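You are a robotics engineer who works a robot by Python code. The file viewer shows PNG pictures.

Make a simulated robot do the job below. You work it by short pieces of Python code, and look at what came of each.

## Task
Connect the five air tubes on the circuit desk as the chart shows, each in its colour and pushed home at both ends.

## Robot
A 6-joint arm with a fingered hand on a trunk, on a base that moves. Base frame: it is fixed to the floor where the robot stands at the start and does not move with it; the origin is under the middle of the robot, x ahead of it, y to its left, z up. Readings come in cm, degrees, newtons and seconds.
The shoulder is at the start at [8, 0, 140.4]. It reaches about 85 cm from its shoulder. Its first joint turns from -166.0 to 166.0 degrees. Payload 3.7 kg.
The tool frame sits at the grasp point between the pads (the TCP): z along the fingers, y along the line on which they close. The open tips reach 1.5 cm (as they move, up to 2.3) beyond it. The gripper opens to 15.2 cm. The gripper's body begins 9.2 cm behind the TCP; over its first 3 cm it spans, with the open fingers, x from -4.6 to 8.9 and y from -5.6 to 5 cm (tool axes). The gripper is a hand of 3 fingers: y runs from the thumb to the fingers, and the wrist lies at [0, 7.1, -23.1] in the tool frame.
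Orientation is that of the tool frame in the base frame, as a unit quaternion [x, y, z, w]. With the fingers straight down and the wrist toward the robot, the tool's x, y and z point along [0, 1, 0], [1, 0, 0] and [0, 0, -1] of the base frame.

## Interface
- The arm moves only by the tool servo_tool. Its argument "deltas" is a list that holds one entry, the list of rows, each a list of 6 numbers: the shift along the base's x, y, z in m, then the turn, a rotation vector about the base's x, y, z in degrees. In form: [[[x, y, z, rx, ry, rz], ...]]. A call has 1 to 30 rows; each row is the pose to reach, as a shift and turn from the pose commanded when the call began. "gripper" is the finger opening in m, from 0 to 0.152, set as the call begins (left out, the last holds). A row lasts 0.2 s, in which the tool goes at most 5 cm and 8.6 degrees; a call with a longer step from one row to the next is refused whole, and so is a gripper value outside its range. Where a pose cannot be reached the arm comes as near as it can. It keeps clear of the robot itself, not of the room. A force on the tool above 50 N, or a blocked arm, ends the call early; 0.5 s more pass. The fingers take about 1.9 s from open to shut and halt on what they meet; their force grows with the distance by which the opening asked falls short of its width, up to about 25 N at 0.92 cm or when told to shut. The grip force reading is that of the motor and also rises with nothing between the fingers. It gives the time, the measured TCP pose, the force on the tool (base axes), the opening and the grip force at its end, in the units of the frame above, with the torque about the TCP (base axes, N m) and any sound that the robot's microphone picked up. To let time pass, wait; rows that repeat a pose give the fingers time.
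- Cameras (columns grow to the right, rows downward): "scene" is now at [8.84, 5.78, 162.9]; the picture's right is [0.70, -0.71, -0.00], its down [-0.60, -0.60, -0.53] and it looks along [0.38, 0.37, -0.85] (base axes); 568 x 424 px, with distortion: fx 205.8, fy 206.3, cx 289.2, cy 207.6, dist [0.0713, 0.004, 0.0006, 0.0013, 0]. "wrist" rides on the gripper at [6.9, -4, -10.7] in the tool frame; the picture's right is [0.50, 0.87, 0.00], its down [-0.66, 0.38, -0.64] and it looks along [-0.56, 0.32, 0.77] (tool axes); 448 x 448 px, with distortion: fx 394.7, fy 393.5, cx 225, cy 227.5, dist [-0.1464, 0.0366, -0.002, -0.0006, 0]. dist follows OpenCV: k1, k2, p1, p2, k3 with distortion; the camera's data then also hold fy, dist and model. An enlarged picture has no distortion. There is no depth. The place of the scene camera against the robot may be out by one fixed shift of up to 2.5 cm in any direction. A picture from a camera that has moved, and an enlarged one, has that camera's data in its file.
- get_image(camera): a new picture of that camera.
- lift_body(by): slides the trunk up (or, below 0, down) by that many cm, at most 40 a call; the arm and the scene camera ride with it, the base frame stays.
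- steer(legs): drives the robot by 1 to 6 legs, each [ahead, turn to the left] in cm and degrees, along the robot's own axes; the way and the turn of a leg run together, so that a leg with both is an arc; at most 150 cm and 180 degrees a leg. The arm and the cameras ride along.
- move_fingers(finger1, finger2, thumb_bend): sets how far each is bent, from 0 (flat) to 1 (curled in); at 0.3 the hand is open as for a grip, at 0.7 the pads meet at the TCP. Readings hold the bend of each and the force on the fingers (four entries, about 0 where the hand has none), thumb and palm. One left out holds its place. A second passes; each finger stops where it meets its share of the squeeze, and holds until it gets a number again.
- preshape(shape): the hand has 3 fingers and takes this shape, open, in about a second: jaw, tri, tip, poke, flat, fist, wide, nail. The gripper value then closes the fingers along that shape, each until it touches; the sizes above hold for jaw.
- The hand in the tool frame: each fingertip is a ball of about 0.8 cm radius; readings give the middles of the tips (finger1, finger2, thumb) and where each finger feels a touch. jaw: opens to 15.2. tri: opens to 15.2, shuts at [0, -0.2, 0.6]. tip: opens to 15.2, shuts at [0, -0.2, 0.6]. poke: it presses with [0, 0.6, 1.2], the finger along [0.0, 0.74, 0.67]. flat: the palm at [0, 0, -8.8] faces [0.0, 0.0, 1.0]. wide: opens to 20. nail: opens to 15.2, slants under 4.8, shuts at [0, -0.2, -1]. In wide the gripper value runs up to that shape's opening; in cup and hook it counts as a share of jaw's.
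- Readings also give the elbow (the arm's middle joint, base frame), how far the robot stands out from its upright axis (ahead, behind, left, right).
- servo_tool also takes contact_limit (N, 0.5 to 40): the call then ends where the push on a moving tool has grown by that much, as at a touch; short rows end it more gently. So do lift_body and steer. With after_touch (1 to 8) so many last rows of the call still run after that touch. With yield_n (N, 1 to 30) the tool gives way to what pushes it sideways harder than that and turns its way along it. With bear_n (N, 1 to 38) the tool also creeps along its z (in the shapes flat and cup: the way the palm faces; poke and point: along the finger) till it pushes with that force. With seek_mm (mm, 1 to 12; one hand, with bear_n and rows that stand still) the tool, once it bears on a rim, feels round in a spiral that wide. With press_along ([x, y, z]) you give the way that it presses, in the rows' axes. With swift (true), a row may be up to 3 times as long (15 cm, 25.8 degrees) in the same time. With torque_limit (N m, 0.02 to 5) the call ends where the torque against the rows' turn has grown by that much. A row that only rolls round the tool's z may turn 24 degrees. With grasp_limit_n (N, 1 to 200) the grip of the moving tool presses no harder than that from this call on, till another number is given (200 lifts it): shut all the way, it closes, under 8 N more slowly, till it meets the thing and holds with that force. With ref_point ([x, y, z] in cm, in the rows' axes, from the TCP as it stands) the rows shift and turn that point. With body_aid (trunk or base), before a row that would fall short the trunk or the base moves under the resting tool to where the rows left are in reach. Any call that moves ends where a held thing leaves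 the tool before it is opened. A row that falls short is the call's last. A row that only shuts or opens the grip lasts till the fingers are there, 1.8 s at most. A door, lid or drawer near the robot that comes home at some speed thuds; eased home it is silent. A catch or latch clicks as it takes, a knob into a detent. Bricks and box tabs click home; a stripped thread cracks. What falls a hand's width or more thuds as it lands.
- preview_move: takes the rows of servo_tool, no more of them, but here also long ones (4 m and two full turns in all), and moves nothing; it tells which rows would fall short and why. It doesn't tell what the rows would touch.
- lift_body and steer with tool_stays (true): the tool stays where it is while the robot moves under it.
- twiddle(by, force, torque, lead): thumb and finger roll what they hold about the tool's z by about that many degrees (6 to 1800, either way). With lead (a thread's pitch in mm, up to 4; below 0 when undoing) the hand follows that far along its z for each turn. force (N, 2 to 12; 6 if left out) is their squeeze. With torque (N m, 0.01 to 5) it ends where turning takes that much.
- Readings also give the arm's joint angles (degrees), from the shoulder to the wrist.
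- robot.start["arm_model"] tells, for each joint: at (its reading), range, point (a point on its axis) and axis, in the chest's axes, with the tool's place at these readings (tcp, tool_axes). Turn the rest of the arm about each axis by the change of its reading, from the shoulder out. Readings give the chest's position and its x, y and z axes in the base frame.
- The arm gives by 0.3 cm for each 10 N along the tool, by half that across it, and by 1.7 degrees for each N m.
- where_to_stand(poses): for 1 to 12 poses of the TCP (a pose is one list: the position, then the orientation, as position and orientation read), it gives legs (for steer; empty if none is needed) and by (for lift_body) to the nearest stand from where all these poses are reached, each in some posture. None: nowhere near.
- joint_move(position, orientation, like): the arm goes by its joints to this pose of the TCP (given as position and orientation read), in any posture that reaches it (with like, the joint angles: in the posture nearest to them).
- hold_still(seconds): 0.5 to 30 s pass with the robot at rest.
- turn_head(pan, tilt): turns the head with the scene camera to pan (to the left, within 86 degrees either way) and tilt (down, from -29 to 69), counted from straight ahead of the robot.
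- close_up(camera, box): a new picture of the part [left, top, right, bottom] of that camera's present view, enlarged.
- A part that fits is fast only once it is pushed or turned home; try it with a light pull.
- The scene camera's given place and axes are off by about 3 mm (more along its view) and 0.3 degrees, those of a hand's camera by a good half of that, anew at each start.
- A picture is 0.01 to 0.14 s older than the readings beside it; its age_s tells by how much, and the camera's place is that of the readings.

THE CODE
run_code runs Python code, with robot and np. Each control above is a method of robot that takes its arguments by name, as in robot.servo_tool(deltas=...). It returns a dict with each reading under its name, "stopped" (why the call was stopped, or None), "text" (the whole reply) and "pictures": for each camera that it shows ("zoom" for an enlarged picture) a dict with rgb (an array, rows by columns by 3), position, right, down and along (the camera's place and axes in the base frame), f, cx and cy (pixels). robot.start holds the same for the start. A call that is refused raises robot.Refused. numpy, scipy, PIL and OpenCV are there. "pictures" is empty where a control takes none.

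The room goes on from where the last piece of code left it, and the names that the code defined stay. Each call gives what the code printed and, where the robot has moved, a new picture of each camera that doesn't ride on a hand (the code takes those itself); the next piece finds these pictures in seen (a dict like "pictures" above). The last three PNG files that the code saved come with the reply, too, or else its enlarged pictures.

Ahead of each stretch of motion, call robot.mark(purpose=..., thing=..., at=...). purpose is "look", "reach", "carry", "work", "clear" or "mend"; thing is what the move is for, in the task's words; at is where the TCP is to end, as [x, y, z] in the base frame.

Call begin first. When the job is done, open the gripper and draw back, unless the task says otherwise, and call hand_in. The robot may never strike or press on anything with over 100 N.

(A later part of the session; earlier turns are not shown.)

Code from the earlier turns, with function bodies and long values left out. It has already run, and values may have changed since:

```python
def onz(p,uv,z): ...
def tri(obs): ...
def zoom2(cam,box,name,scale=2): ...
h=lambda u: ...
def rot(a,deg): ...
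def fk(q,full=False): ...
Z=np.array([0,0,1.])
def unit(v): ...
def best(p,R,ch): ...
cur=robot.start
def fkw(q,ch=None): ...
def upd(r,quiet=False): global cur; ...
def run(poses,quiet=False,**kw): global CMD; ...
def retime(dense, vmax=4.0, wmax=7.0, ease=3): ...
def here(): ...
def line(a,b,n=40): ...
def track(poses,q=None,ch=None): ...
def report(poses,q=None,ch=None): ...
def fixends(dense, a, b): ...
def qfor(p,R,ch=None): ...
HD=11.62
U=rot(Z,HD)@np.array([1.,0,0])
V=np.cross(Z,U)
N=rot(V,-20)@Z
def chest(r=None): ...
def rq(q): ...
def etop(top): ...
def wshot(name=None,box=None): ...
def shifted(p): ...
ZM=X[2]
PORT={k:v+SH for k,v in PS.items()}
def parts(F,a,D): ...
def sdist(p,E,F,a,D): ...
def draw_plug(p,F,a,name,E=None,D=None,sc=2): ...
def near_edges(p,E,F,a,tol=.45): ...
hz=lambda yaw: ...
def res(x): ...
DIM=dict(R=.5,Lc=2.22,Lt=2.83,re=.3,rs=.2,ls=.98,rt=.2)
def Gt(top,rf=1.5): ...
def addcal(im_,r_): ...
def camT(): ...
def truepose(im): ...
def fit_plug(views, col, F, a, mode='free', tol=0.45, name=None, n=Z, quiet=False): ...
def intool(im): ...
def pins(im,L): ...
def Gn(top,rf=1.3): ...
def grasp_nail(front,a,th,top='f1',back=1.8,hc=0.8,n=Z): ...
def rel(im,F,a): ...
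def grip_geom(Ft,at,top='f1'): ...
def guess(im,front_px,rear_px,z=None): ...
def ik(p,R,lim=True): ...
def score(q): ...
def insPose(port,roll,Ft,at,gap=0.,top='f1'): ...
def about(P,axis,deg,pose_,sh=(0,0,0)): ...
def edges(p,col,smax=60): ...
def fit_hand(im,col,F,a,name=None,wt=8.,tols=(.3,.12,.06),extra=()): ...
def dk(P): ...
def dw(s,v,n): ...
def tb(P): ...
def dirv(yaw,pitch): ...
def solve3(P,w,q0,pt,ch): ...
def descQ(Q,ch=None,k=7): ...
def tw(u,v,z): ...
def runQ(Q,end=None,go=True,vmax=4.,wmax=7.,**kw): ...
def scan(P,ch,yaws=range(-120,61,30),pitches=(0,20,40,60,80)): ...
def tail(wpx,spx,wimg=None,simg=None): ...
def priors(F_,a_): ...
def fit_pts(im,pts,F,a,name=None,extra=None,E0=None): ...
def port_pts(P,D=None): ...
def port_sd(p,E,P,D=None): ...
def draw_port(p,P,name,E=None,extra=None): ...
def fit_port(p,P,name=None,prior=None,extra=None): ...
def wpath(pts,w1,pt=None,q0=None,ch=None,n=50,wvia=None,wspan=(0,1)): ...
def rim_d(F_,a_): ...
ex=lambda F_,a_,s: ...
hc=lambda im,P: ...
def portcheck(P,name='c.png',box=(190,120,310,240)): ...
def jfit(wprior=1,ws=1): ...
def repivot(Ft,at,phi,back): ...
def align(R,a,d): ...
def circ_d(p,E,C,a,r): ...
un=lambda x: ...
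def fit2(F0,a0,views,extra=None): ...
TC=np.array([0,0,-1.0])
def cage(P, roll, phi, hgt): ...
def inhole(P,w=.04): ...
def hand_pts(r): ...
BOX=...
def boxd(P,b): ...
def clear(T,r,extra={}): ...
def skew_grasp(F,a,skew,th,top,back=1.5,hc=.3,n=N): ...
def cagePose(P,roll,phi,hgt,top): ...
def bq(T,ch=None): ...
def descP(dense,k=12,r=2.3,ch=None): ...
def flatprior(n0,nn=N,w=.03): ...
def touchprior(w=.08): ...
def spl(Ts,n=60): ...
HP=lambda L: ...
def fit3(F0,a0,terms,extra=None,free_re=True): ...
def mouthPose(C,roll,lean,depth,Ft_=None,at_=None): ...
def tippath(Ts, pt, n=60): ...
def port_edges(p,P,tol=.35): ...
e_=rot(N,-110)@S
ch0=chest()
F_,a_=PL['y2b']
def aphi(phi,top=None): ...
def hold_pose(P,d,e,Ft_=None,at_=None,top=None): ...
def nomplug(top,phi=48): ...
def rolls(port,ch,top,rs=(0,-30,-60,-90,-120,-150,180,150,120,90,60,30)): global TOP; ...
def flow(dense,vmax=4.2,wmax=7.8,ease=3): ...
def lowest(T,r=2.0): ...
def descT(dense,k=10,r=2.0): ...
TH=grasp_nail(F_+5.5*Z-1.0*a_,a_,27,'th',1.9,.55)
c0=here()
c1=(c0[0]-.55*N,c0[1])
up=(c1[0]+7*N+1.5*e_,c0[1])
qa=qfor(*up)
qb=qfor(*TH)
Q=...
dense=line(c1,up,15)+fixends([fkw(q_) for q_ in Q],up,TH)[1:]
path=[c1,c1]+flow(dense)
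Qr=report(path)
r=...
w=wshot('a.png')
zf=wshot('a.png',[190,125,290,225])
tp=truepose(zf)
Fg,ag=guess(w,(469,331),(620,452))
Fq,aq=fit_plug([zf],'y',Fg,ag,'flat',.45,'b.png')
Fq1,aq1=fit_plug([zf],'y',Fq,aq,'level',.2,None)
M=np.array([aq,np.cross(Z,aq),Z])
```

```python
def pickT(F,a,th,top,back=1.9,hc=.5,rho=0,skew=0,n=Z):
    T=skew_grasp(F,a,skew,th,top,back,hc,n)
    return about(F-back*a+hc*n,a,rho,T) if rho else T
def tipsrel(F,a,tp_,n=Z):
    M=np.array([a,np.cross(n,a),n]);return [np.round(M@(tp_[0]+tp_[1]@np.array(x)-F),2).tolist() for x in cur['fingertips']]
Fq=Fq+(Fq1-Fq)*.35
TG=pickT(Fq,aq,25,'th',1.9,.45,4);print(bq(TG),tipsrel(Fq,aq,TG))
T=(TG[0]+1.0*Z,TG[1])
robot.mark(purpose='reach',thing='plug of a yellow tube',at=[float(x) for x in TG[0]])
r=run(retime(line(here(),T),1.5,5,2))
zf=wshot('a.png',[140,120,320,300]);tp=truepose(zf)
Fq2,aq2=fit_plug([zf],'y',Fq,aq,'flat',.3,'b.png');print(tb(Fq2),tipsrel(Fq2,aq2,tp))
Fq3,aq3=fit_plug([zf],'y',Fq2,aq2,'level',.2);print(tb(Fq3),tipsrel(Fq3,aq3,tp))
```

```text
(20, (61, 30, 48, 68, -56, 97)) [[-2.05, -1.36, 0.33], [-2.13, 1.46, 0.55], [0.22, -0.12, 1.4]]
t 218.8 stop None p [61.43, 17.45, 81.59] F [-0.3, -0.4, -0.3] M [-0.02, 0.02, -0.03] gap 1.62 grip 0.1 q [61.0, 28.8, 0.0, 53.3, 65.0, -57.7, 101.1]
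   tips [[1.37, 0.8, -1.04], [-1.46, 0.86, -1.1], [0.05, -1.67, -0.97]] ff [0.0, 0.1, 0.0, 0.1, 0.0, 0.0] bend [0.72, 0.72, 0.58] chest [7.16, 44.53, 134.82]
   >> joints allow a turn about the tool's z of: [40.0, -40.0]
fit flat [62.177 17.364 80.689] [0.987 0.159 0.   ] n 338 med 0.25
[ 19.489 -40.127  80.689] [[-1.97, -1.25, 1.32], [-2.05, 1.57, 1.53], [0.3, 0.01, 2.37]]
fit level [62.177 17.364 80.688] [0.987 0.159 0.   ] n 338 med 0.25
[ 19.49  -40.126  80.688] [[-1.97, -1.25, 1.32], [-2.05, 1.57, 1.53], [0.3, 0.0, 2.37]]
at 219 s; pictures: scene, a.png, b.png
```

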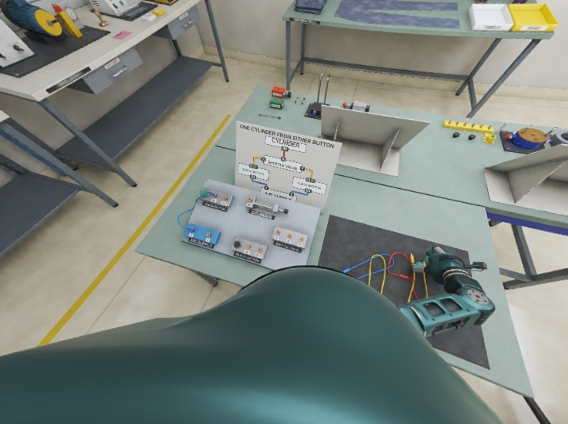

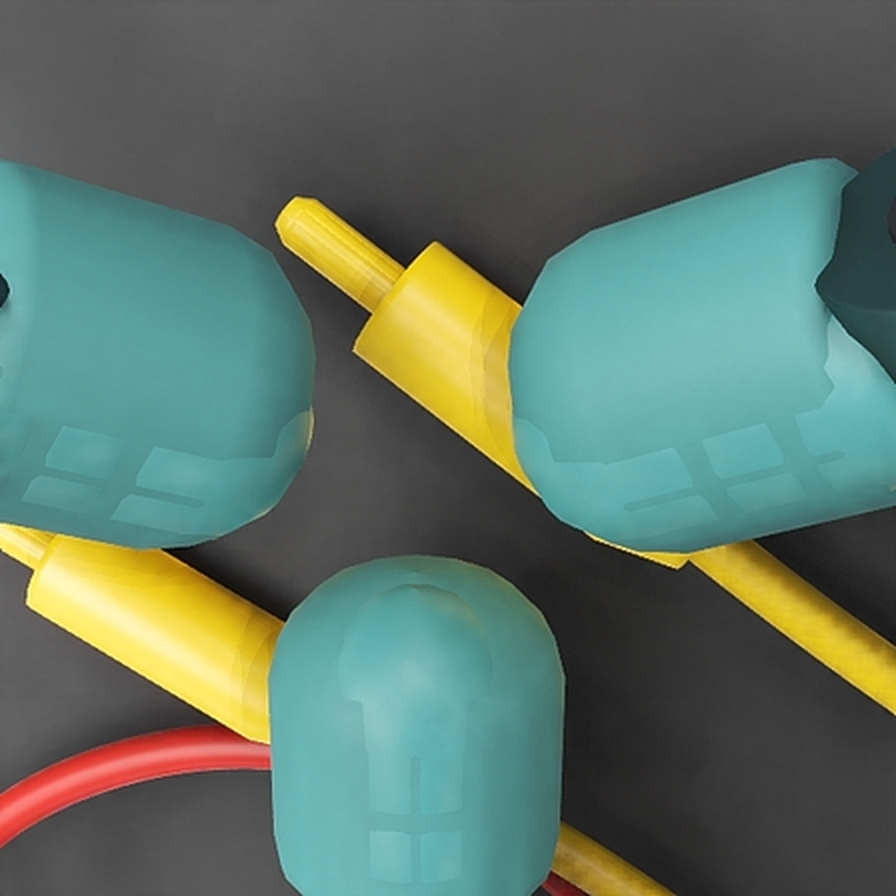

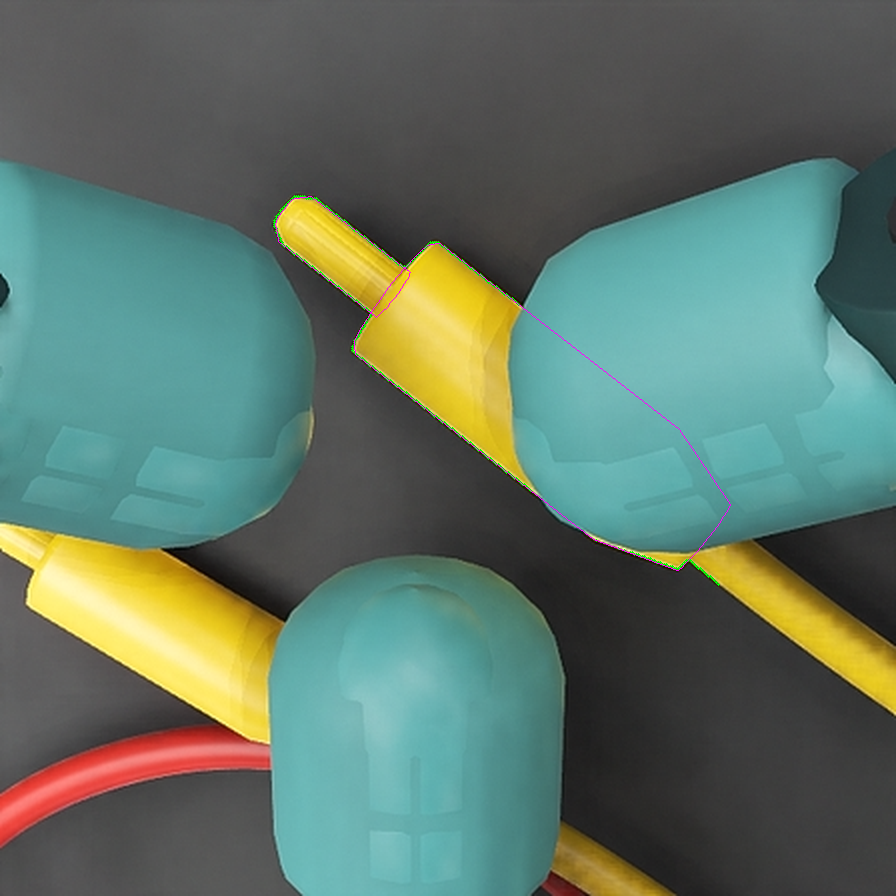

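```python
CMD=tp;Fq,aq=Fq3,aq3
sh=-.15*np.cross(Z,aq)-.07*aq
path=[(tp[0]-Z*d+sh*min(1,d/.35),tp[1]) for d in (.15,.35,.55,.72,.86,1.0,1.1,1.2,1.3)]
r=run(path,contact_limit=4.5)
zf=wshot('a.png',[140,120,320,300]);tp=truepose(zf)
Fq3,aq3=fit_plug([zf],'y',Fq,aq,'level',.2);print(tb(Fq3),tipsrel(Fq3,aq3,tp))
```

```text
t 220.7 stop stopped in row 7: the force on the tool changed by as much as was asked; the commanded pose now lies on the row's line, as far along as the tool got p [61.43, 17.2, 80.92] F [0.7, 0.1, 1.9] M [-0.01, 0.03, -0.01] gap 1.67 grip 0.0 q [61.2, 29.7, 0.0, 50.2, 66.2, -56.9, 98.6]
   tips [[1.37, 0.8, -1.04], [-1.46, 0.86, -1.1], [0.05, -1.67, -0.97]] ff [1.4, 0.1, 0.0, 0.2, 0.0, 0.0] bend [0.72, 0.71, 0.58] chest [7.13, 44.56, 134.81]
   >> touch: [[3.39, 2.26, -0.7], -, -]
   >> joints allow a turn about the tool's z of: [40.0, -30.0]
   >> stopped in row 7: the force on the tool changed by as much as was asked; the commanded pose now lies on the row's line, as far along as the tool got
fit level [62.151 17.397 80.649] [0.987 0.161 0.   ] n 294 med 0.25
[ 19.471 -40.09   80.649] [[-2.08, -1.48, 0.65], [-2.16, 1.34, 0.86], [0.2, -0.23, 1.7]]
at 221 s; pictures: scene, a.png
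```

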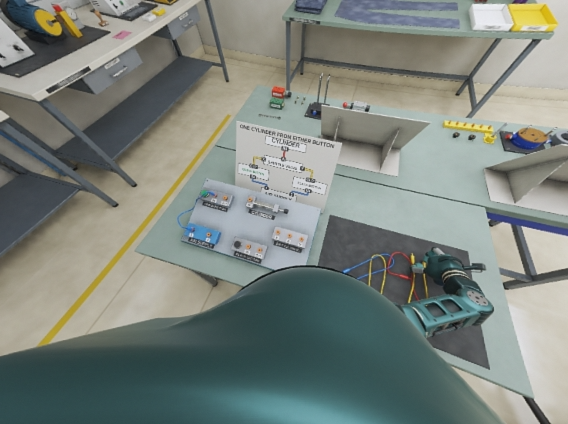

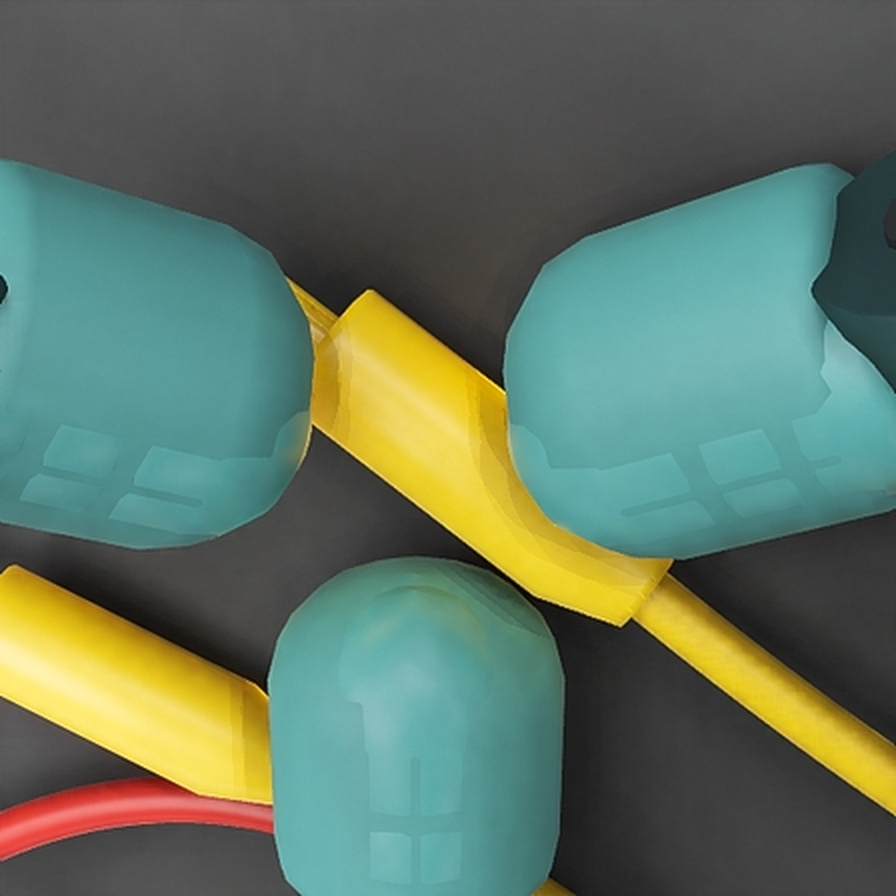

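```python
CMD=tp;Fq,aq=Fq3,aq3
K=tp[0]+tp[1]@np.array([3.39,2.26,-.7]);lt=np.cross(Z,aq)
T1=about(K,lt,3,tp,sh=-.12*Z+.05*lt+.05*aq)
print(np.degrees(np.arccos(-T1[1][2,2])),tipsrel(Fq,aq,T1))
assert np.degrees(np.arccos(-T1[1][2,2]))<24
r=run(line(tp,T1,4)[1:],contact_limit=7)
c0=here()
path=[(c0[0]-Z*d,c0[1]) for d in (.02,.05,.09,.12,.14,.14,.14,.14)]
r=run(path,gripper=0.0,grasp_limit_n=5)
zf=wshot('a.png',[140,120,320,300]);tp=truepose(zf)
Fq3,aq3=fit_plug([zf],'y',Fq,aq,'level',.2,'b.png');print(tb(Fq3),tipsrel(Fq3,aq3,tp))
```

```text
21.909215927330443 [[-1.98, -1.43, 0.46], [-2.04, 1.39, 0.68], [0.35, -0.18, 1.39]]
t 221.8 stop None p [61.3, 17.26, 80.62] F [-0.8, 1.4, 3.8] M [-0.06, 0.08, -0.01] gap 1.66 grip 0.2 q [60.3, 30.4, 0.0, 50.2, 62.8, -56.6, 101.5]
   tips [[1.37, 0.8, -1.04], [-1.46, 0.86, -1.1], [0.05, -1.67, -0.97]] ff [3.4, 0.1, 0.0, 0.1, 0.1, 0.0] bend [0.71, 0.71, 0.58] chest [7.14, 44.61, 134.83]
   >> touch: [[3.41, 2.32, -0.75], -, -]
   >> joints allow a turn about the tool's z of: [40.0, -30.0]
t 223.9 stop None p [61.38, 17.09, 80.68] F [-2.1, -0.2, 4.2] M [-0.12, 0.07, 0.01] gap 0.74 grip 4.9 q [60.3, 30.7, 0.0, 49.7, 62.6, -56.5, 101.6]
   tips [[1.22, 0.73, -0.91], [-1.07, 0.59, -0.94], [0.02, -1.16, -1.06]] ff [9.2, 5.6, 0.0, 0.0, 5.2, 0.1] bend [0.73, 0.73, 0.6] chest [7.11, 44.58, 134.83]
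   >> mean force: [-1.41, -1.29, 4.74]
   >> touch: [[0.52, 0.89, -0.33], [-0.41, 0.84, -0.28], [-0.01, -0.74, -0.23]]
   >> joints allow a turn about the tool's z of: [40.0, -30.0]
fit level [61.986 17.231 80.767] [0.992 0.129 0.   ] n 163 med 0.28
[ 19.276 -40.219  80.767] [[-1.59, -1.36, 0.46], [-1.54, 0.92, 0.69], [0.07, -0.17, 1.38]]
at 224 s; pictures: scene, a.png, b.png
```

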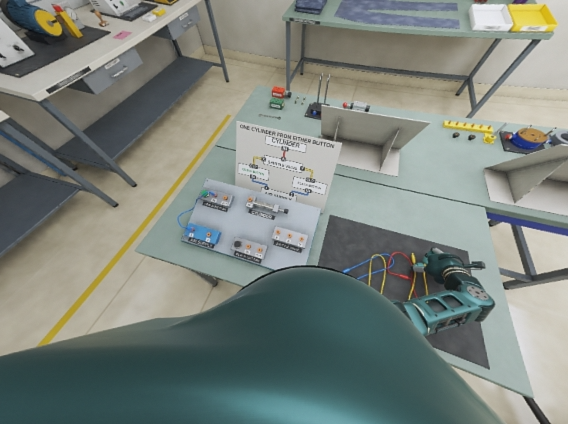

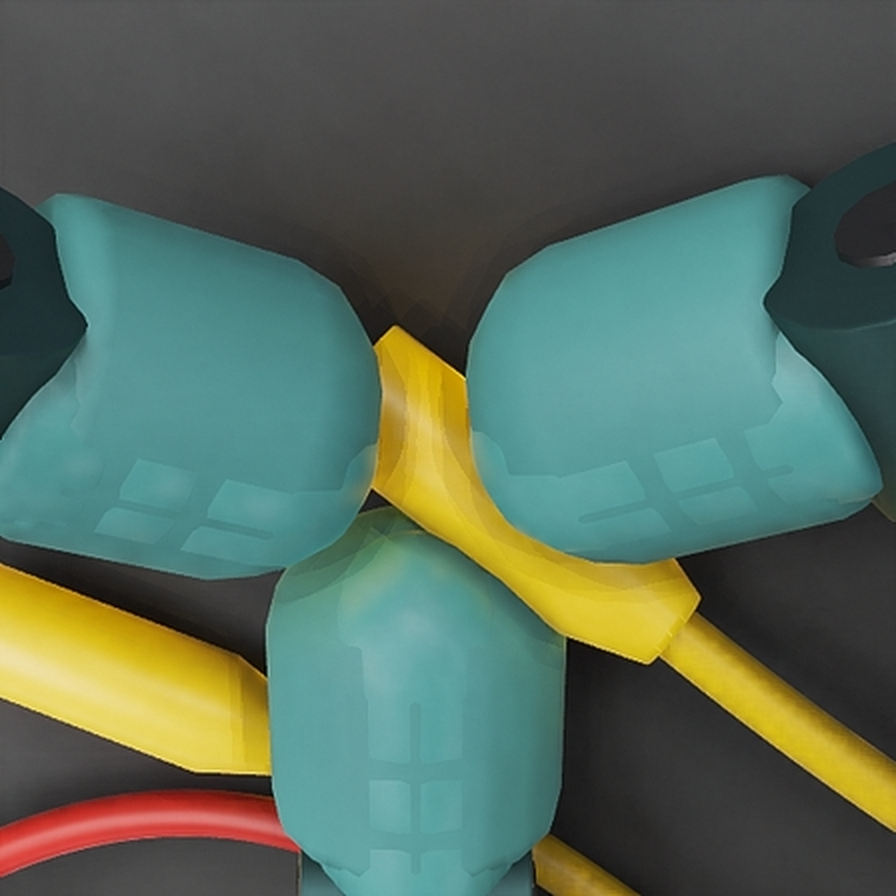

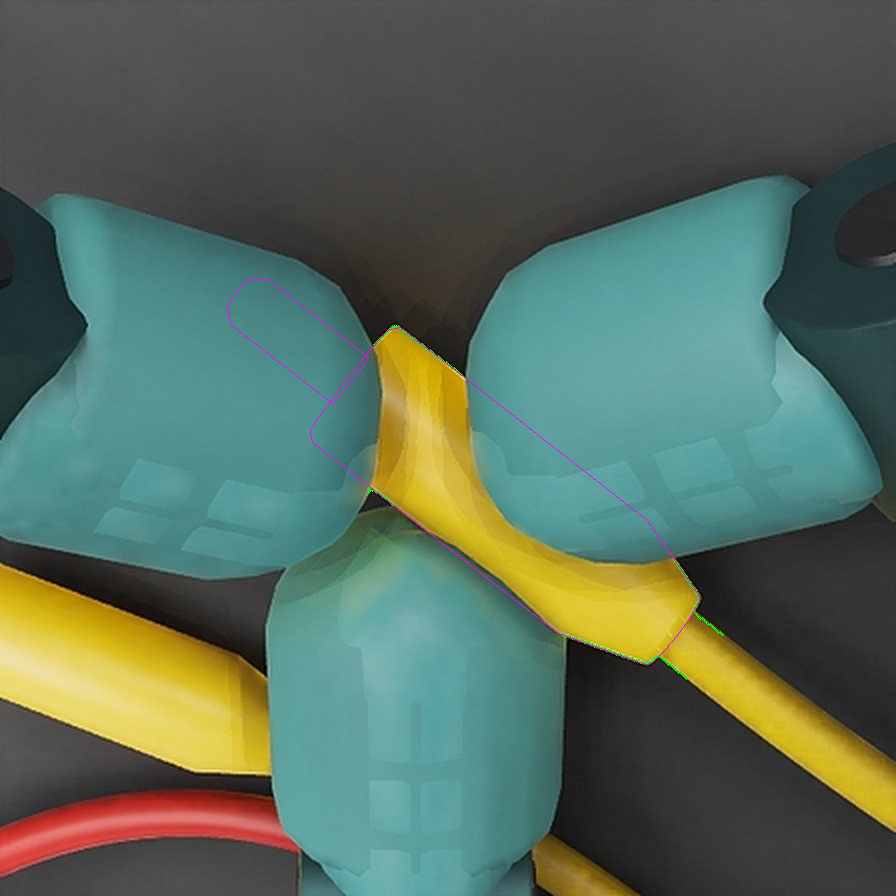

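```python
c0=here()
robot.mark(purpose='carry',thing='yellow tube plug to shuttle valve X',at=[float(x) for x in c0[0]+3.5*Z])
path=[(c0[0]+Z*d,c0[1]) for d in (0,0,0,.2,.45,.75,1.1,1.5,2.0,2.6,3.2,3.5)]
r=run(path,grasp_limit_n=15)
zf=wshot('a.png',[140,120,320,300]);zt=intool(zf)
Ft,at=fit_plug([zt],'y',tp[1].T@(Fq3-tp[0]),tp[1].T@aq3,'free',.35,'b.png',n=tp[1].T@Z);grip_geom(Ft,at,'th')
```

```text
t 226.6 stop None p [61.41, 17.26, 83.81] F [-0.3, -0.4, -0.4] M [0.0, 0.0, -0.01] gap 0.59 grip 15.2 q [60.2, 28.6, 0.0, 60.5, 58.1, -60.9, 110.6]
   tips [[1.07, 0.64, -0.92], [-0.91, 0.66, -0.93], [0.11, -1.1, -0.94]] ff [13.1, 13.4, 0.0, 0.0, 14.3, 0.0] bend [0.73, 0.73, 0.61] chest [7.29, 44.63, 134.76]
   >> touch: [[0.39, 0.85, -0.39], [-0.28, 0.72, -0.4], [0.02, -0.62, -0.35]]
   >> joints allow a turn about the tool's z of: [40.0, -50.0]
fit free [-0.018 -0.472  0.109] [ 0.02  -0.881  0.473] n 91 med 0.28
plug in tool [-0.018 -0.472  0.109] [ 0.02  -0.881  0.473] phi 61.8 lat -0.02 yaw 1.1
   f1 (fwd,lat,up) [-1.445  1.13   0.339]
   f2 (fwd,lat,up) [-1.506 -0.848  0.411]
   th (fwd,lat,up) [0.06  0.171 1.215]
   touch f1 [-1.392  0.428 -0.202]
   touch f2 [-1.296 -0.241 -0.107]
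   touch th [-0.086  0.057  0.472]
at 227 s; pictures: scene, a.png, b.png
```

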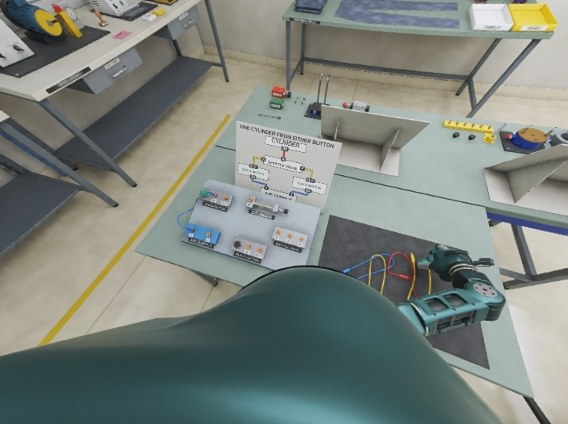

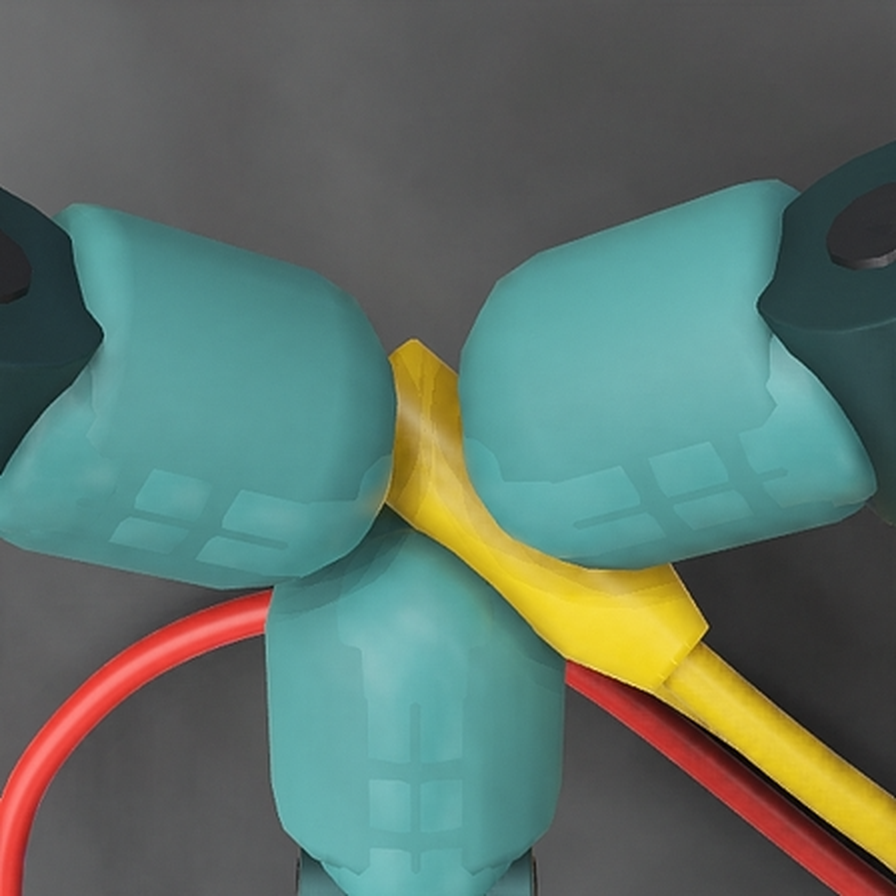

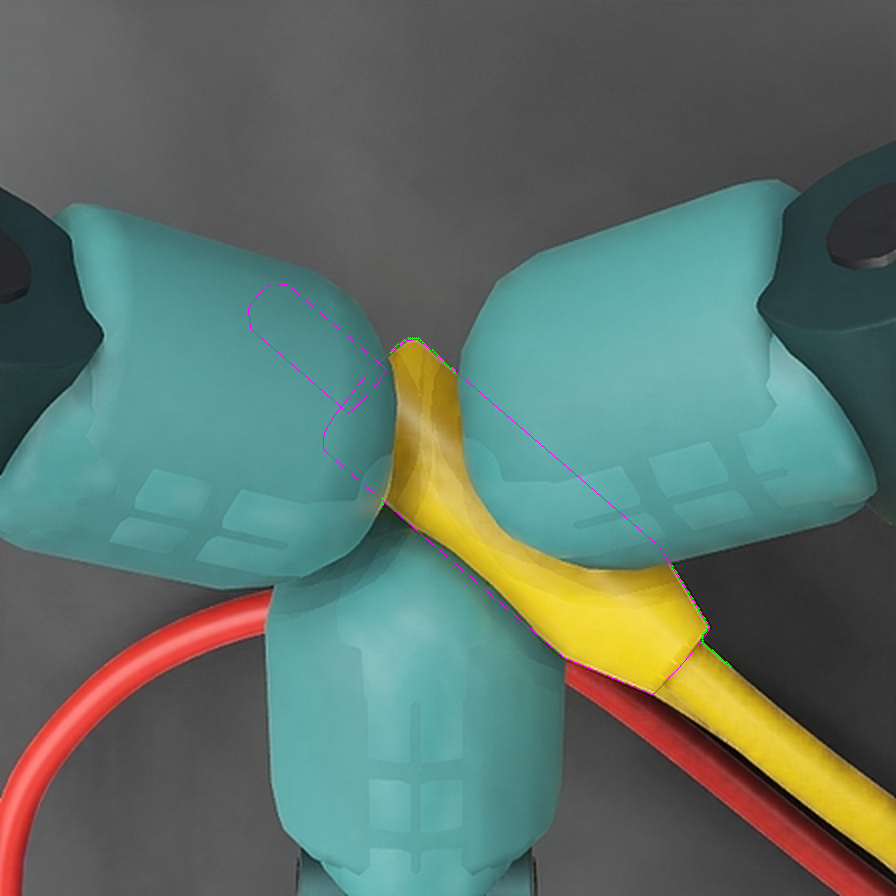

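```python
TOP='th'
CX=PORT['X']+.18*N
BOX['shu']=(10.4,15.2,1.5,15.5,3.05)
for tz in (134.8,141,147):
    ch=(np.r_[ch0[0][:2],tz],ch0[1]);print(tz)
    for ro in (0,30,60,75,90,105,120):
        T=mouthPose(CX,ro,9,.42);print('  ',ro,bq(T,ch),bq((T[0]+3*N,T[1]),ch),bq(cagePose(CX,ro,12,2,'th'),ch),clear(T,1.1)[:3] if tz<135 else '')
```

```text
134.8
   0 (4, (-19, 21, 97, -1, -111, -158)) None (21, (-34, -2, 126, -27, -83, -150)) [(-0.1, 'thm', 'cyl'), (-0.06, 'thl', 'cyl'), (0.0, 'tht', 'X')]
   30 None None None [(-0.1, 'thm', 'cyl'), (-0.05, 'tht', 'X'), (0.29, 'thk', 'shu')]
   60 (5, (-38, 22, 90, -16, -110, 158)) None (20, (-29, -2, 127, 4, -84, 148)) [(-0.07, 'tht', 'X'), (0.25, 'thk', 'shu'), (0.3, 'thd', 'X')]
   75 (6, (-42, 20, 92, -20, -109, 147)) (0, (-43, 20, 98, -21, -115, 145)) (20, (-28, -1, 127, 10, -89, 134)) [(-0.02, 'tht', 'X'), (0.22, 'thk', 'shu'), (0.44, 'thd', 'shu')]
   90 (8, (-46, 17, 94, -23, -107, 135)) (1, (-48, 17, 100, -24, -114, 134)) (20, (-27, 0, 126, 15, -95, 120)) [(0.0, 'tht', 'X'), (0.46, 'thd', 'shu'), (0.53, 'thk', 'shu')]
   105 (9, (-50, 13, 98, -26, -106, 124)) (3, (-52, 13, 104, -27, -112, 122)) (13, (-27, 1, 125, 18, -102, 107)) [(-0.01, 'tht', 'X'), (0.33, 'thk', 'shu'), (0.45, 'thd', 'shu')]
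   120 (11, (-53, 8, 102, -28, -104, 112)) (5, (-55, 8, 108, -29, -110, 110)) (6, (-27, 2, 125, 19, -109, 94)) [(-0.05, 'tht', 'X'), (0.21, 'thk', 'shu'), (0.34, 'thd', 'X')]
141
   0 (14, (-19, 18, 88, -1, -99, -158)) (10, (-19, 18, 95, -1, -105, -157)) (29, (-34, -5, 115, -28, -71, -143)) 
   30 None None None 
   60 (11, (-38, 21, 79, -16, -97, 161)) (11, (-39, 20, 87, -16, -104, 160)) (25, (-29, -6, 116, 4, -70, 147)) 
   75 (18, (-42, 19, 80, -19, -97, 151)) (12, (-43, 18, 88, -19, -103, 150)) (31, (-28, -5, 116, 11, -75, 131)) 
   90 (20, (-46, 15, 83, -22, -95, 140)) (13, (-48, 15, 90, -22, -102, 139)) (31, (-27, -4, 116, 15, -81, 117)) 
   105 (21, (-50, 11, 86, -25, -94, 129)) (15, (-52, 11, 93, -25, -100, 128)) (27, (-27, -3, 115, 18, -88, 103)) 
   120 (23, (-53, 7, 90, -27, -92, 118)) (17, (-55, 6, 97, -28, -98, 116)) (19, (-27, -2, 115, 18, -96, 90)) 
147
   0 (15, (-19, 18, 75, -1, -86, -157)) (15, (-19, 16, 84, -1, -93, -157)) (36, (-34, -6, 103, -31, -59, -136)) 
   30 None None None 
   60 (7, (-38, 22, 65, -15, -84, 165)) (8, (-39, 19, 75, -15, -92, 164)) (26, (-29, -7, 104, 5, -56, 146)) 
   75 (17, (-42, 20, 66, -19, -84, 155)) (18, (-43, 17, 75, -19, -91, 154)) (43, (-28, -6, 104, 12, -62, 129)) 
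   90 (27, (-46, 17, 67, -22, -83, 145)) (25, (-48, 15, 77, -22, -90, 144)) (43, (-27, -5, 104, 16, -68, 113)) 
   105 (33, (-50, 13, 71, -25, -82, 135)) (26, (-52, 11, 80, -25, -89, 133)) (39, (-27, -5, 104, 18, -76, 99)) 
   120 (35, (-53, 8, 74, -28, -80, 124)) (28, (-55, 6, 83, -27, -87, 122)) (32, (-27, -4, 103, 18, -83, 85))
at 227 s; pictures: none, as the robot has not moved
```

```python
robot.mark(purpose='carry',thing='yellow tube, off the mat',at=[float(x) for x in tw(19,-32,118)])
r=upd(robot.lift_body(by=8));CMD=None
TXm=mouthPose(CX,90,9,0);TXh=(TXm[0]+1.6*N,TXm[1]);qX=qfor(*TXh);print(rq(qX))
Q=wpath([tw(12,-39,103),tw(19,-32,118)],[35,-88,150],n=50)
descQ(Q)
```

```text
t 228.2 stop None p [61.38, 17.14, 91.82] F [-0.1, -0.4, 1.1] M [0.01, 0.03, 0.0] gap 0.59 grip 14.9 q [60.3, 28.7, 0.0, 60.1, 58.3, -60.9, 110.4]
   tips [[1.07, 0.64, -0.92], [-0.91, 0.66, -0.93], [0.11, -1.1, -0.94]] ff [13.1, 13.4, 0.0, 0.1, 14.8, 0.1] bend [0.73, 0.73, 0.61] chest [7.17, 44.49, 142.74]
   >> touch: [[0.51, 0.82, -0.34], [-0.3, 0.68, -0.33], [0.02, -0.59, -0.26]]
(-47, 15, 84, -22, -96, 141)
(60, 29, 60, 58, -61, 110) plug [ 19.  -40.   91.8] g(fwd,lat,up) [0.11 0.94 0.33] wrist [  3. -41. 110.] elbow [-11. -19. 114.]
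(64, 17, 85, 56, -64, 115) plug [ 15.1 -39.5  95.9] g(fwd,lat,up) [0.04 0.98 0.21] wrist [ -2. -37. 113.] elbow [-14. -14. 111.]
(65, 14, 99, 52, -69, 122) plug [ 12.6 -39.1 100. ] g(fwd,lat,up) [0.03 0.99 0.16] wrist [ -4. -35. 117.] elbow [-16. -12. 110.]
(65, 15, 107, 47, -74, 130) plug [ 12.  -38.9 104.2] g(fwd,lat,up) [0.04 0.99 0.14] wrist [ -4. -34. 122.] elbow [-15. -13. 111.]
(62, 17, 115, 42, -80, 138) plug [ 12.8 -37.7 108.5] g(fwd,lat,up) [0.05 0.99 0.12] wrist [ -3. -33. 126.] elbow [-14. -14. 111.]
(57, 20, 122, 38, -84, 145) plug [ 14.9 -35.3 112.9] g(fwd,lat,up) [0.04 0.99 0.09] wrist [ -1. -30. 130.] elbow [-12. -14. 112.]
(50, 26, 125, 35, -88, 150) plug [ 19. -32. 118.] g(fwd,lat,up) [0.   1.   0.06] wrist [  2. -27. 135.] elbow [ -9. -15. 114.]
at 228 s; pictures: scene
```

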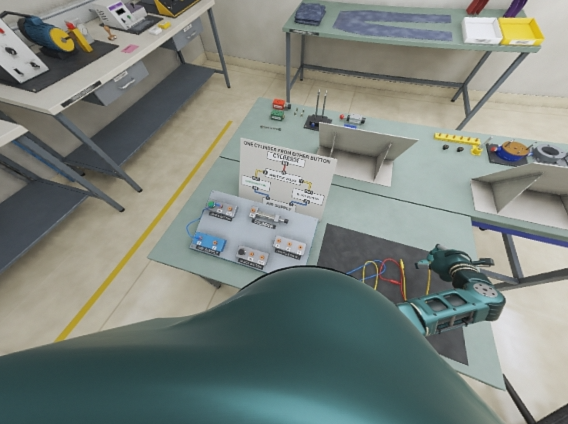

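```python
def descQ(Q,ch=None,k=7):
    ch=ch or chest();lat=unit(np.cross(at,etop(TOP)));up=np.cross(lat,at)
    for q_ in Q[np.linspace(0,len(Q)-1,k).astype(int)]:
        p,R=fkw(q_,ch);_,_,pts,_=fk(q_,True);Rb=rot(Z,ch[1]);d=R@at
        print(rq(q_),'plug',np.round(tb(p+R@Ft),1),'yaw %.0f'%np.degrees(np.arctan2(d@V,d@U)),'g(fwd,lat,up)',np.round(np.array([at,lat,up])@R.T@-Z,2),'wrist',np.round(tb(ch[0]+Rb@pts[4])),'low z %.1f'%lowest((p,R),1.1))
def scan2(P,ch=None,yaws=range(-150,181,30),pitches=(0,20,40,60)):
    ch=ch or chest()
    for pitch in pitches:
        print('  pitch',pitch,' '.join(f'{y}:{rq(q_)}' for y in yaws for s,q_ in [best(*hold_pose(P,dirv(y+HD,pitch),Z),ch)] if s>3))
scan2(tw(19,-32,118));print();scan2(tw(28,-18,117))
```

```text
pitch 0 -120:(19, 46, 81, -79, -112, -121) -90:(20, 34, 108, -62, -96, -142) -60:(29, 26, 125, -29, -87, -163) 0:(57, 31, 115, 50, -91, 154) 30:(60, 42, 91, 73, -104, 133)
  pitch 20 -90:(29, 43, 103, -44, -111, -145) -60:(34, 39, 113, -20, -105, -165) 0:(49, 42, 105, 36, -107, 158)
  pitch 40 
  pitch 60 

  pitch 0 -90:(0, 42, 87, -73, -104, -125) -60:(4, 31, 111, -51, -89, -147) 0:(31, 27, 120, 28, -83, 166) 30:(39, 35, 103, 60, -93, 143) 60:(40, 48, 74, 76, -109, 121)
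  pitch 20 -60:(12, 42, 103, -35, -105, -150) 0:(26, 40, 107, 20, -101, 169) 30:(31, 45, 96, 43, -107, 148)
  pitch 40 0:(23, 52, 86, 12, -111, 168)
  pitch 60 -30:(23, 64, 54, 0, -110, -169) 0:(20, 65, 52, 4, -110, 166)
at 228 s; pictures: none, as the robot has not moved
```

```python
Q=wpath([tw(12,-39,103),tw(19,-33,118)],[44,-98,152],n=50);descQ(Q)
r=runQ(Q,vmax=2.6,wmax=6)
zs=zoom2('scene',[320,190,500,340],'a.png');w=wshot('b.png')
```

```text
(60, 29, 60, 58, -61, 110) plug [ 19.  -40.   91.8] yaw -3 g(fwd,lat,up) [ 0.11  0.04 -0.99] wrist [  3. -41. 110.] low z 91.6
(64, 18, 83, 57, -65, 115) plug [ 15.1 -39.5  95.8] yaw -6 g(fwd,lat,up) [ 0.04 -0.06 -1.  ] wrist [ -2. -38. 113.] low z 95.4
(67, 16, 96, 54, -72, 122) plug [ 12.6 -39.1  99.9] yaw -7 g(fwd,lat,up) [ 0.03 -0.07 -1.  ] wrist [ -4. -37. 117.] low z 99.5
(67, 19, 102, 51, -79, 131) plug [ 12.  -38.9 104.1] yaw -7 g(fwd,lat,up) [ 0.06 -0.06 -1.  ] wrist [ -4. -37. 122.] low z 103.8
(65, 23, 107, 48, -86, 139) plug [ 12.8 -37.9 108.4] yaw -6 g(fwd,lat,up) [ 0.1  -0.05 -0.99] wrist [ -3. -36. 127.] low z 108.3
(60, 28, 112, 46, -93, 146) plug [ 14.9 -35.8 112.9] yaw -3 g(fwd,lat,up) [ 0.13 -0.06 -0.99] wrist [ -0. -35. 132.] low z 112.7
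(54, 36, 112, 44, -98, 152) plug [ 19. -33. 118.] yaw 1 g(fwd,lat,up) [ 0.14 -0.08 -0.99] wrist [  4. -33. 137.] low z 117.9
16 rows; qmin [ 54.  16.  62.  44. -98. 111.] qmax [ 67.  36. 113.  58. -61. 152.] end [ 54.  36. 112.  44. -98. 152.] maxstep 8.3
t 232.3 stop None p [59.79, 24.25, 117.91] F [0.3, -0.4, -0.8] M [-0.01, 0.01, 0.0] gap 0.61 grip 15.4 q [53.4, 35.2, 0.0, 112.7, 43.7, -98.2, 152.4]
   tips [[1.08, 0.6, -1.0], [-0.91, 0.66, -0.93], [0.11, -1.1, -0.94]] ff [14.0, 14.5, 0.1, 0.1, 15.5, 0.1] bend [0.73, 0.73, 0.92] chest [7.18, 44.5, 142.73]
   >> touch: [[0.51, 0.7, -0.46], [-0.3, 0.7, -0.45], [0.06, -0.59, -0.27]]
   >> joints allow a turn about the tool's z of: [20.0, -40.0]
at 232 s; pictures: scene, a.png, b.png
```

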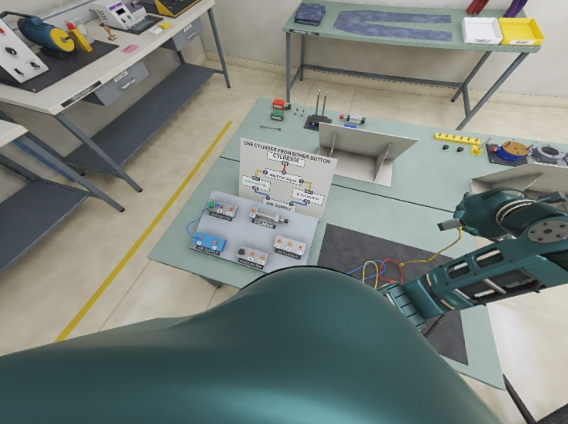

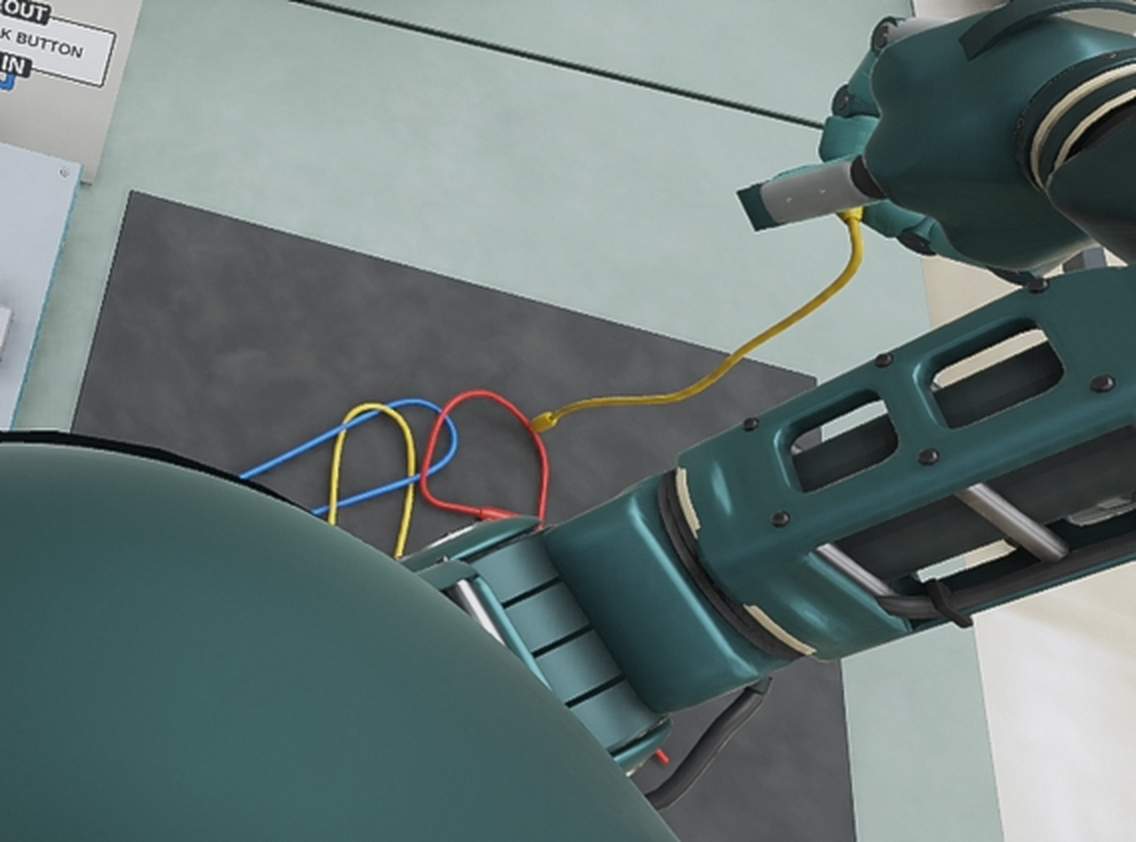

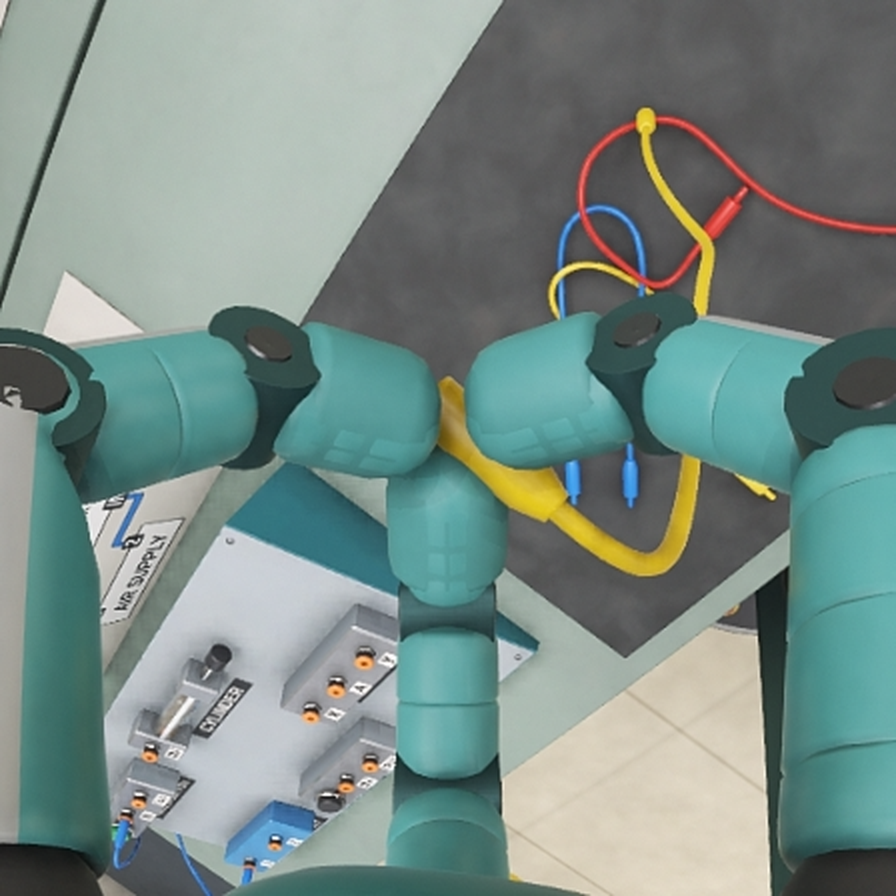

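```python
X_,er=tri([(shifted(zs),h((542,422))),(w,h((645,121)))]);print(tb(X_),er)
Q=wpath([tw(26,-26,120),tw(34,-20,118)],[30,-100,160],n=40);descQ(Q)
```

```text
[ 18.926 -35.12   82.546] [0.055374397993876535, 0.05537439799387794]
Traceback (most recent call last):
  File "code169", line 2, in <module>
    Q=wpath([tw(26,-26,120),tw(34,-20,118)],[30,-100,160],n=40);descQ(Q)
  File "code79", line 10, in wpath
    if er>.1: raise ValueError(f'position error {er:.1f}')
              ^^^^^^^^^^^^^^^^^^^^^^^^^^^^^^^^^^^^^^^^^^^^
ValueError: position error 1.2
at 232 s; pictures: none, as the robot has not moved
```

```python
TIP=Ft+DIM['ls']*at
Q1=wpath([tw(20.5,-31,121.5),tw(26,-22,121.5),tw(28.5,-17,118.5)],[30,-100,160],n=40);descQ(Q1,k=4)
qX=qfor(*TXh)
Q2=wpath([tw(26,-11,114),tw(19,1,105.5),tw(12,11,97.5),TXh[0]+TXh[1]@Ft],qX[3:],q0=Q1[-1],n=60,wspan=(0,.88));descQ(Q2,k=9)
for q_ in Q2[30::5]: print(clear(fkw(q_),1.1)[:2])
```

```text
(53, 35, 113, 44, -98, 152) plug [ 18.9 -32.7 118. ] yaw 1 g(fwd,lat,up) [ 0.14 -0.08 -0.99] wrist [  4. -33. 137.] low z 117.8
(47, 37, 119, 40, -99, 155) plug [ 21.6 -29.5 121.5] yaw 2 g(fwd,lat,up) [ 0.09 -0.16 -0.98] wrist [  6. -28. 140.] low z 121.1
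(36, 38, 118, 34, -99, 158) plug [ 25.8 -22.4 121.5] yaw 7 g(fwd,lat,up) [ 0.12 -0.15 -0.98] wrist [ 10. -23. 140.] low z 121.2
(28, 39, 110, 30, -100, 160) plug [ 28.5 -17.  118.5] yaw 12 g(fwd,lat,up) [ 0.24 -0.06 -0.97] wrist [ 16. -19. 139.] low z 118.5
(28, 39, 110, 30, -100, 160) plug [ 28.5 -17.  118.5] yaw 12 g(fwd,lat,up) [ 0.24 -0.06 -0.97] wrist [ 16. -19. 139.] low z 118.5
(23, 33, 117, 25, -100, 158) plug [ 27.1 -13.4 115.8] yaw 13 g(fwd,lat,up) [ 0.26 -0.12 -0.96] wrist [ 15. -15. 137.] low z 115.8
(15, 26, 122, 18, -99, 156) plug [ 25.3  -9.5 112.9] yaw 14 g(fwd,lat,up) [ 0.3  -0.2  -0.93] wrist [ 13. -10. 134.] low z 112.9
(5, 19, 126, 9, -98, 152) plug [ 22.5  -4.6 109.5] yaw 17 g(fwd,lat,up) [ 0.37 -0.3  -0.88] wrist [ 11.  -3. 131.] low z 109.4
(-7, 14, 126, 0, -98, 149) plug [ 19.8  -0.3 106.4] yaw 21 g(fwd,lat,up) [ 0.46 -0.39 -0.8 ] wrist [ 10.   3. 128.] low z 106.4
(-19, 10, 124, -8, -97, 146) plug [ 17.    4.  103.4] yaw 25 g(fwd,lat,up) [ 0.57 -0.46 -0.68] wrist [  8.   9. 125.] low z 103.2
(-33, 8, 117, -16, -97, 143) plug [ 13.7   8.7 100. ] yaw 30 g(fwd,lat,up) [ 0.69 -0.5  -0.51] wrist [  5.  16. 121.] low z 99.3
(-42, 9, 105, -22, -96, 141) plug [11.6 11.5 96.6] yaw 30 g(fwd,lat,up) [ 0.81 -0.49 -0.34] wrist [  3.  22. 117.] low z 95.2
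(-47, 15, 84, -22, -96, 141) plug [10.  13.4 92. ] yaw 25 g(fwd,lat,up) [ 0.93 -0.34 -0.15] wrist [  4.  27. 111.] low z 89.5
[(14.83, 'thk', 'cyl'), (15.24, 'thd', 'cyl')]
[(12.02, 'thk', 'cyl'), (12.41, 'thd', 'cyl')]
[(10.34, 'thk', 'cyl'), (10.62, 'thd', 'cyl')]
[(8.62, 'thk', 'cyl'), (9.01, 'thl', 'cyl')]
[(6.06, 'thk', 'X'), (6.67, 'thd', 'X')]
[(3.45, 'thk', 'X'), (3.66, 'thd', 'X')]
at 232 s; pictures: none, as the robot has not moved
```

```python
robot.mark(purpose='carry',thing='yellow tube plug to shuttle valve X',at=[float(x) for x in TXh[0]])
dense=[fkw(q_) for q_ in np.vstack([Q1,Q2[1:]])];dense=fixends(dense,here(),TXh)
path=retime(dense,2.4,6,3);report(path)
r=run(path)
zs=zoom2('scene',[250,190,440,320],'a.png');zf=wshot('b.png',[110,90,340,320])
```

```text
32 rows; qmin [ -47.    8.   84.  -22. -100.  141.] qmax [ 53.  39. 127.  44. -96. 159.] end [-47.  15.  84. -22. -96. 141.] maxstep 7.6
t 238.9 stop None p [42.26, 67.56, 93.31] F [-0.7, 0.6, 0.5] M [0.02, 0.02, 0.0] gap 0.52 grip 15.3 q [-46.9, 13.0, 0.0, 89.3, -22.5, -96.1, 141.1]
   tips [[1.08, 0.6, -1.0], [-0.91, 0.66, -0.93], [0.0, -0.95, -0.98]] ff [16.1, 15.0, 0.0, 0.2, 14.8, 0.0] bend [0.73, 0.73, 0.92] chest [7.3, 44.56, 142.75]
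   >> touch: [[0.42, 0.72, -0.54], [-0.4, 0.69, -0.39], [-0.05, -0.64, -0.32]]
   >> joints allow a turn about the tool's z of: [30.0, -40.0]
t 239.8 stop None p [42.06, 67.78, 92.43] F [0.2, -0.1, -0.6] M [0.0, 0.01, 0.02] gap 0.52 grip 15.5 q [-47.2, 15.0, 0.0, 83.6, -22.1, -96.3, 140.9]
   tips [[1.08, 0.6, -1.0], [-0.91, 0.66, -0.93], [0.0, -0.95, -0.98]] ff [16.0, 14.9, 0.0, 0.0, 14.9, 0.0] bend [0.73, 0.73, 0.92] chest [7.31, 44.56, 142.75]
   >> touch: [[0.52, 0.72, -0.52], [-0.25, 0.67, -0.34], [0.07, -0.56, -0.31]]
   >> joints allow a turn about the tool's z of: [30.0, -40.0]
at 240 s; pictures: scene, a.png, b.png
```

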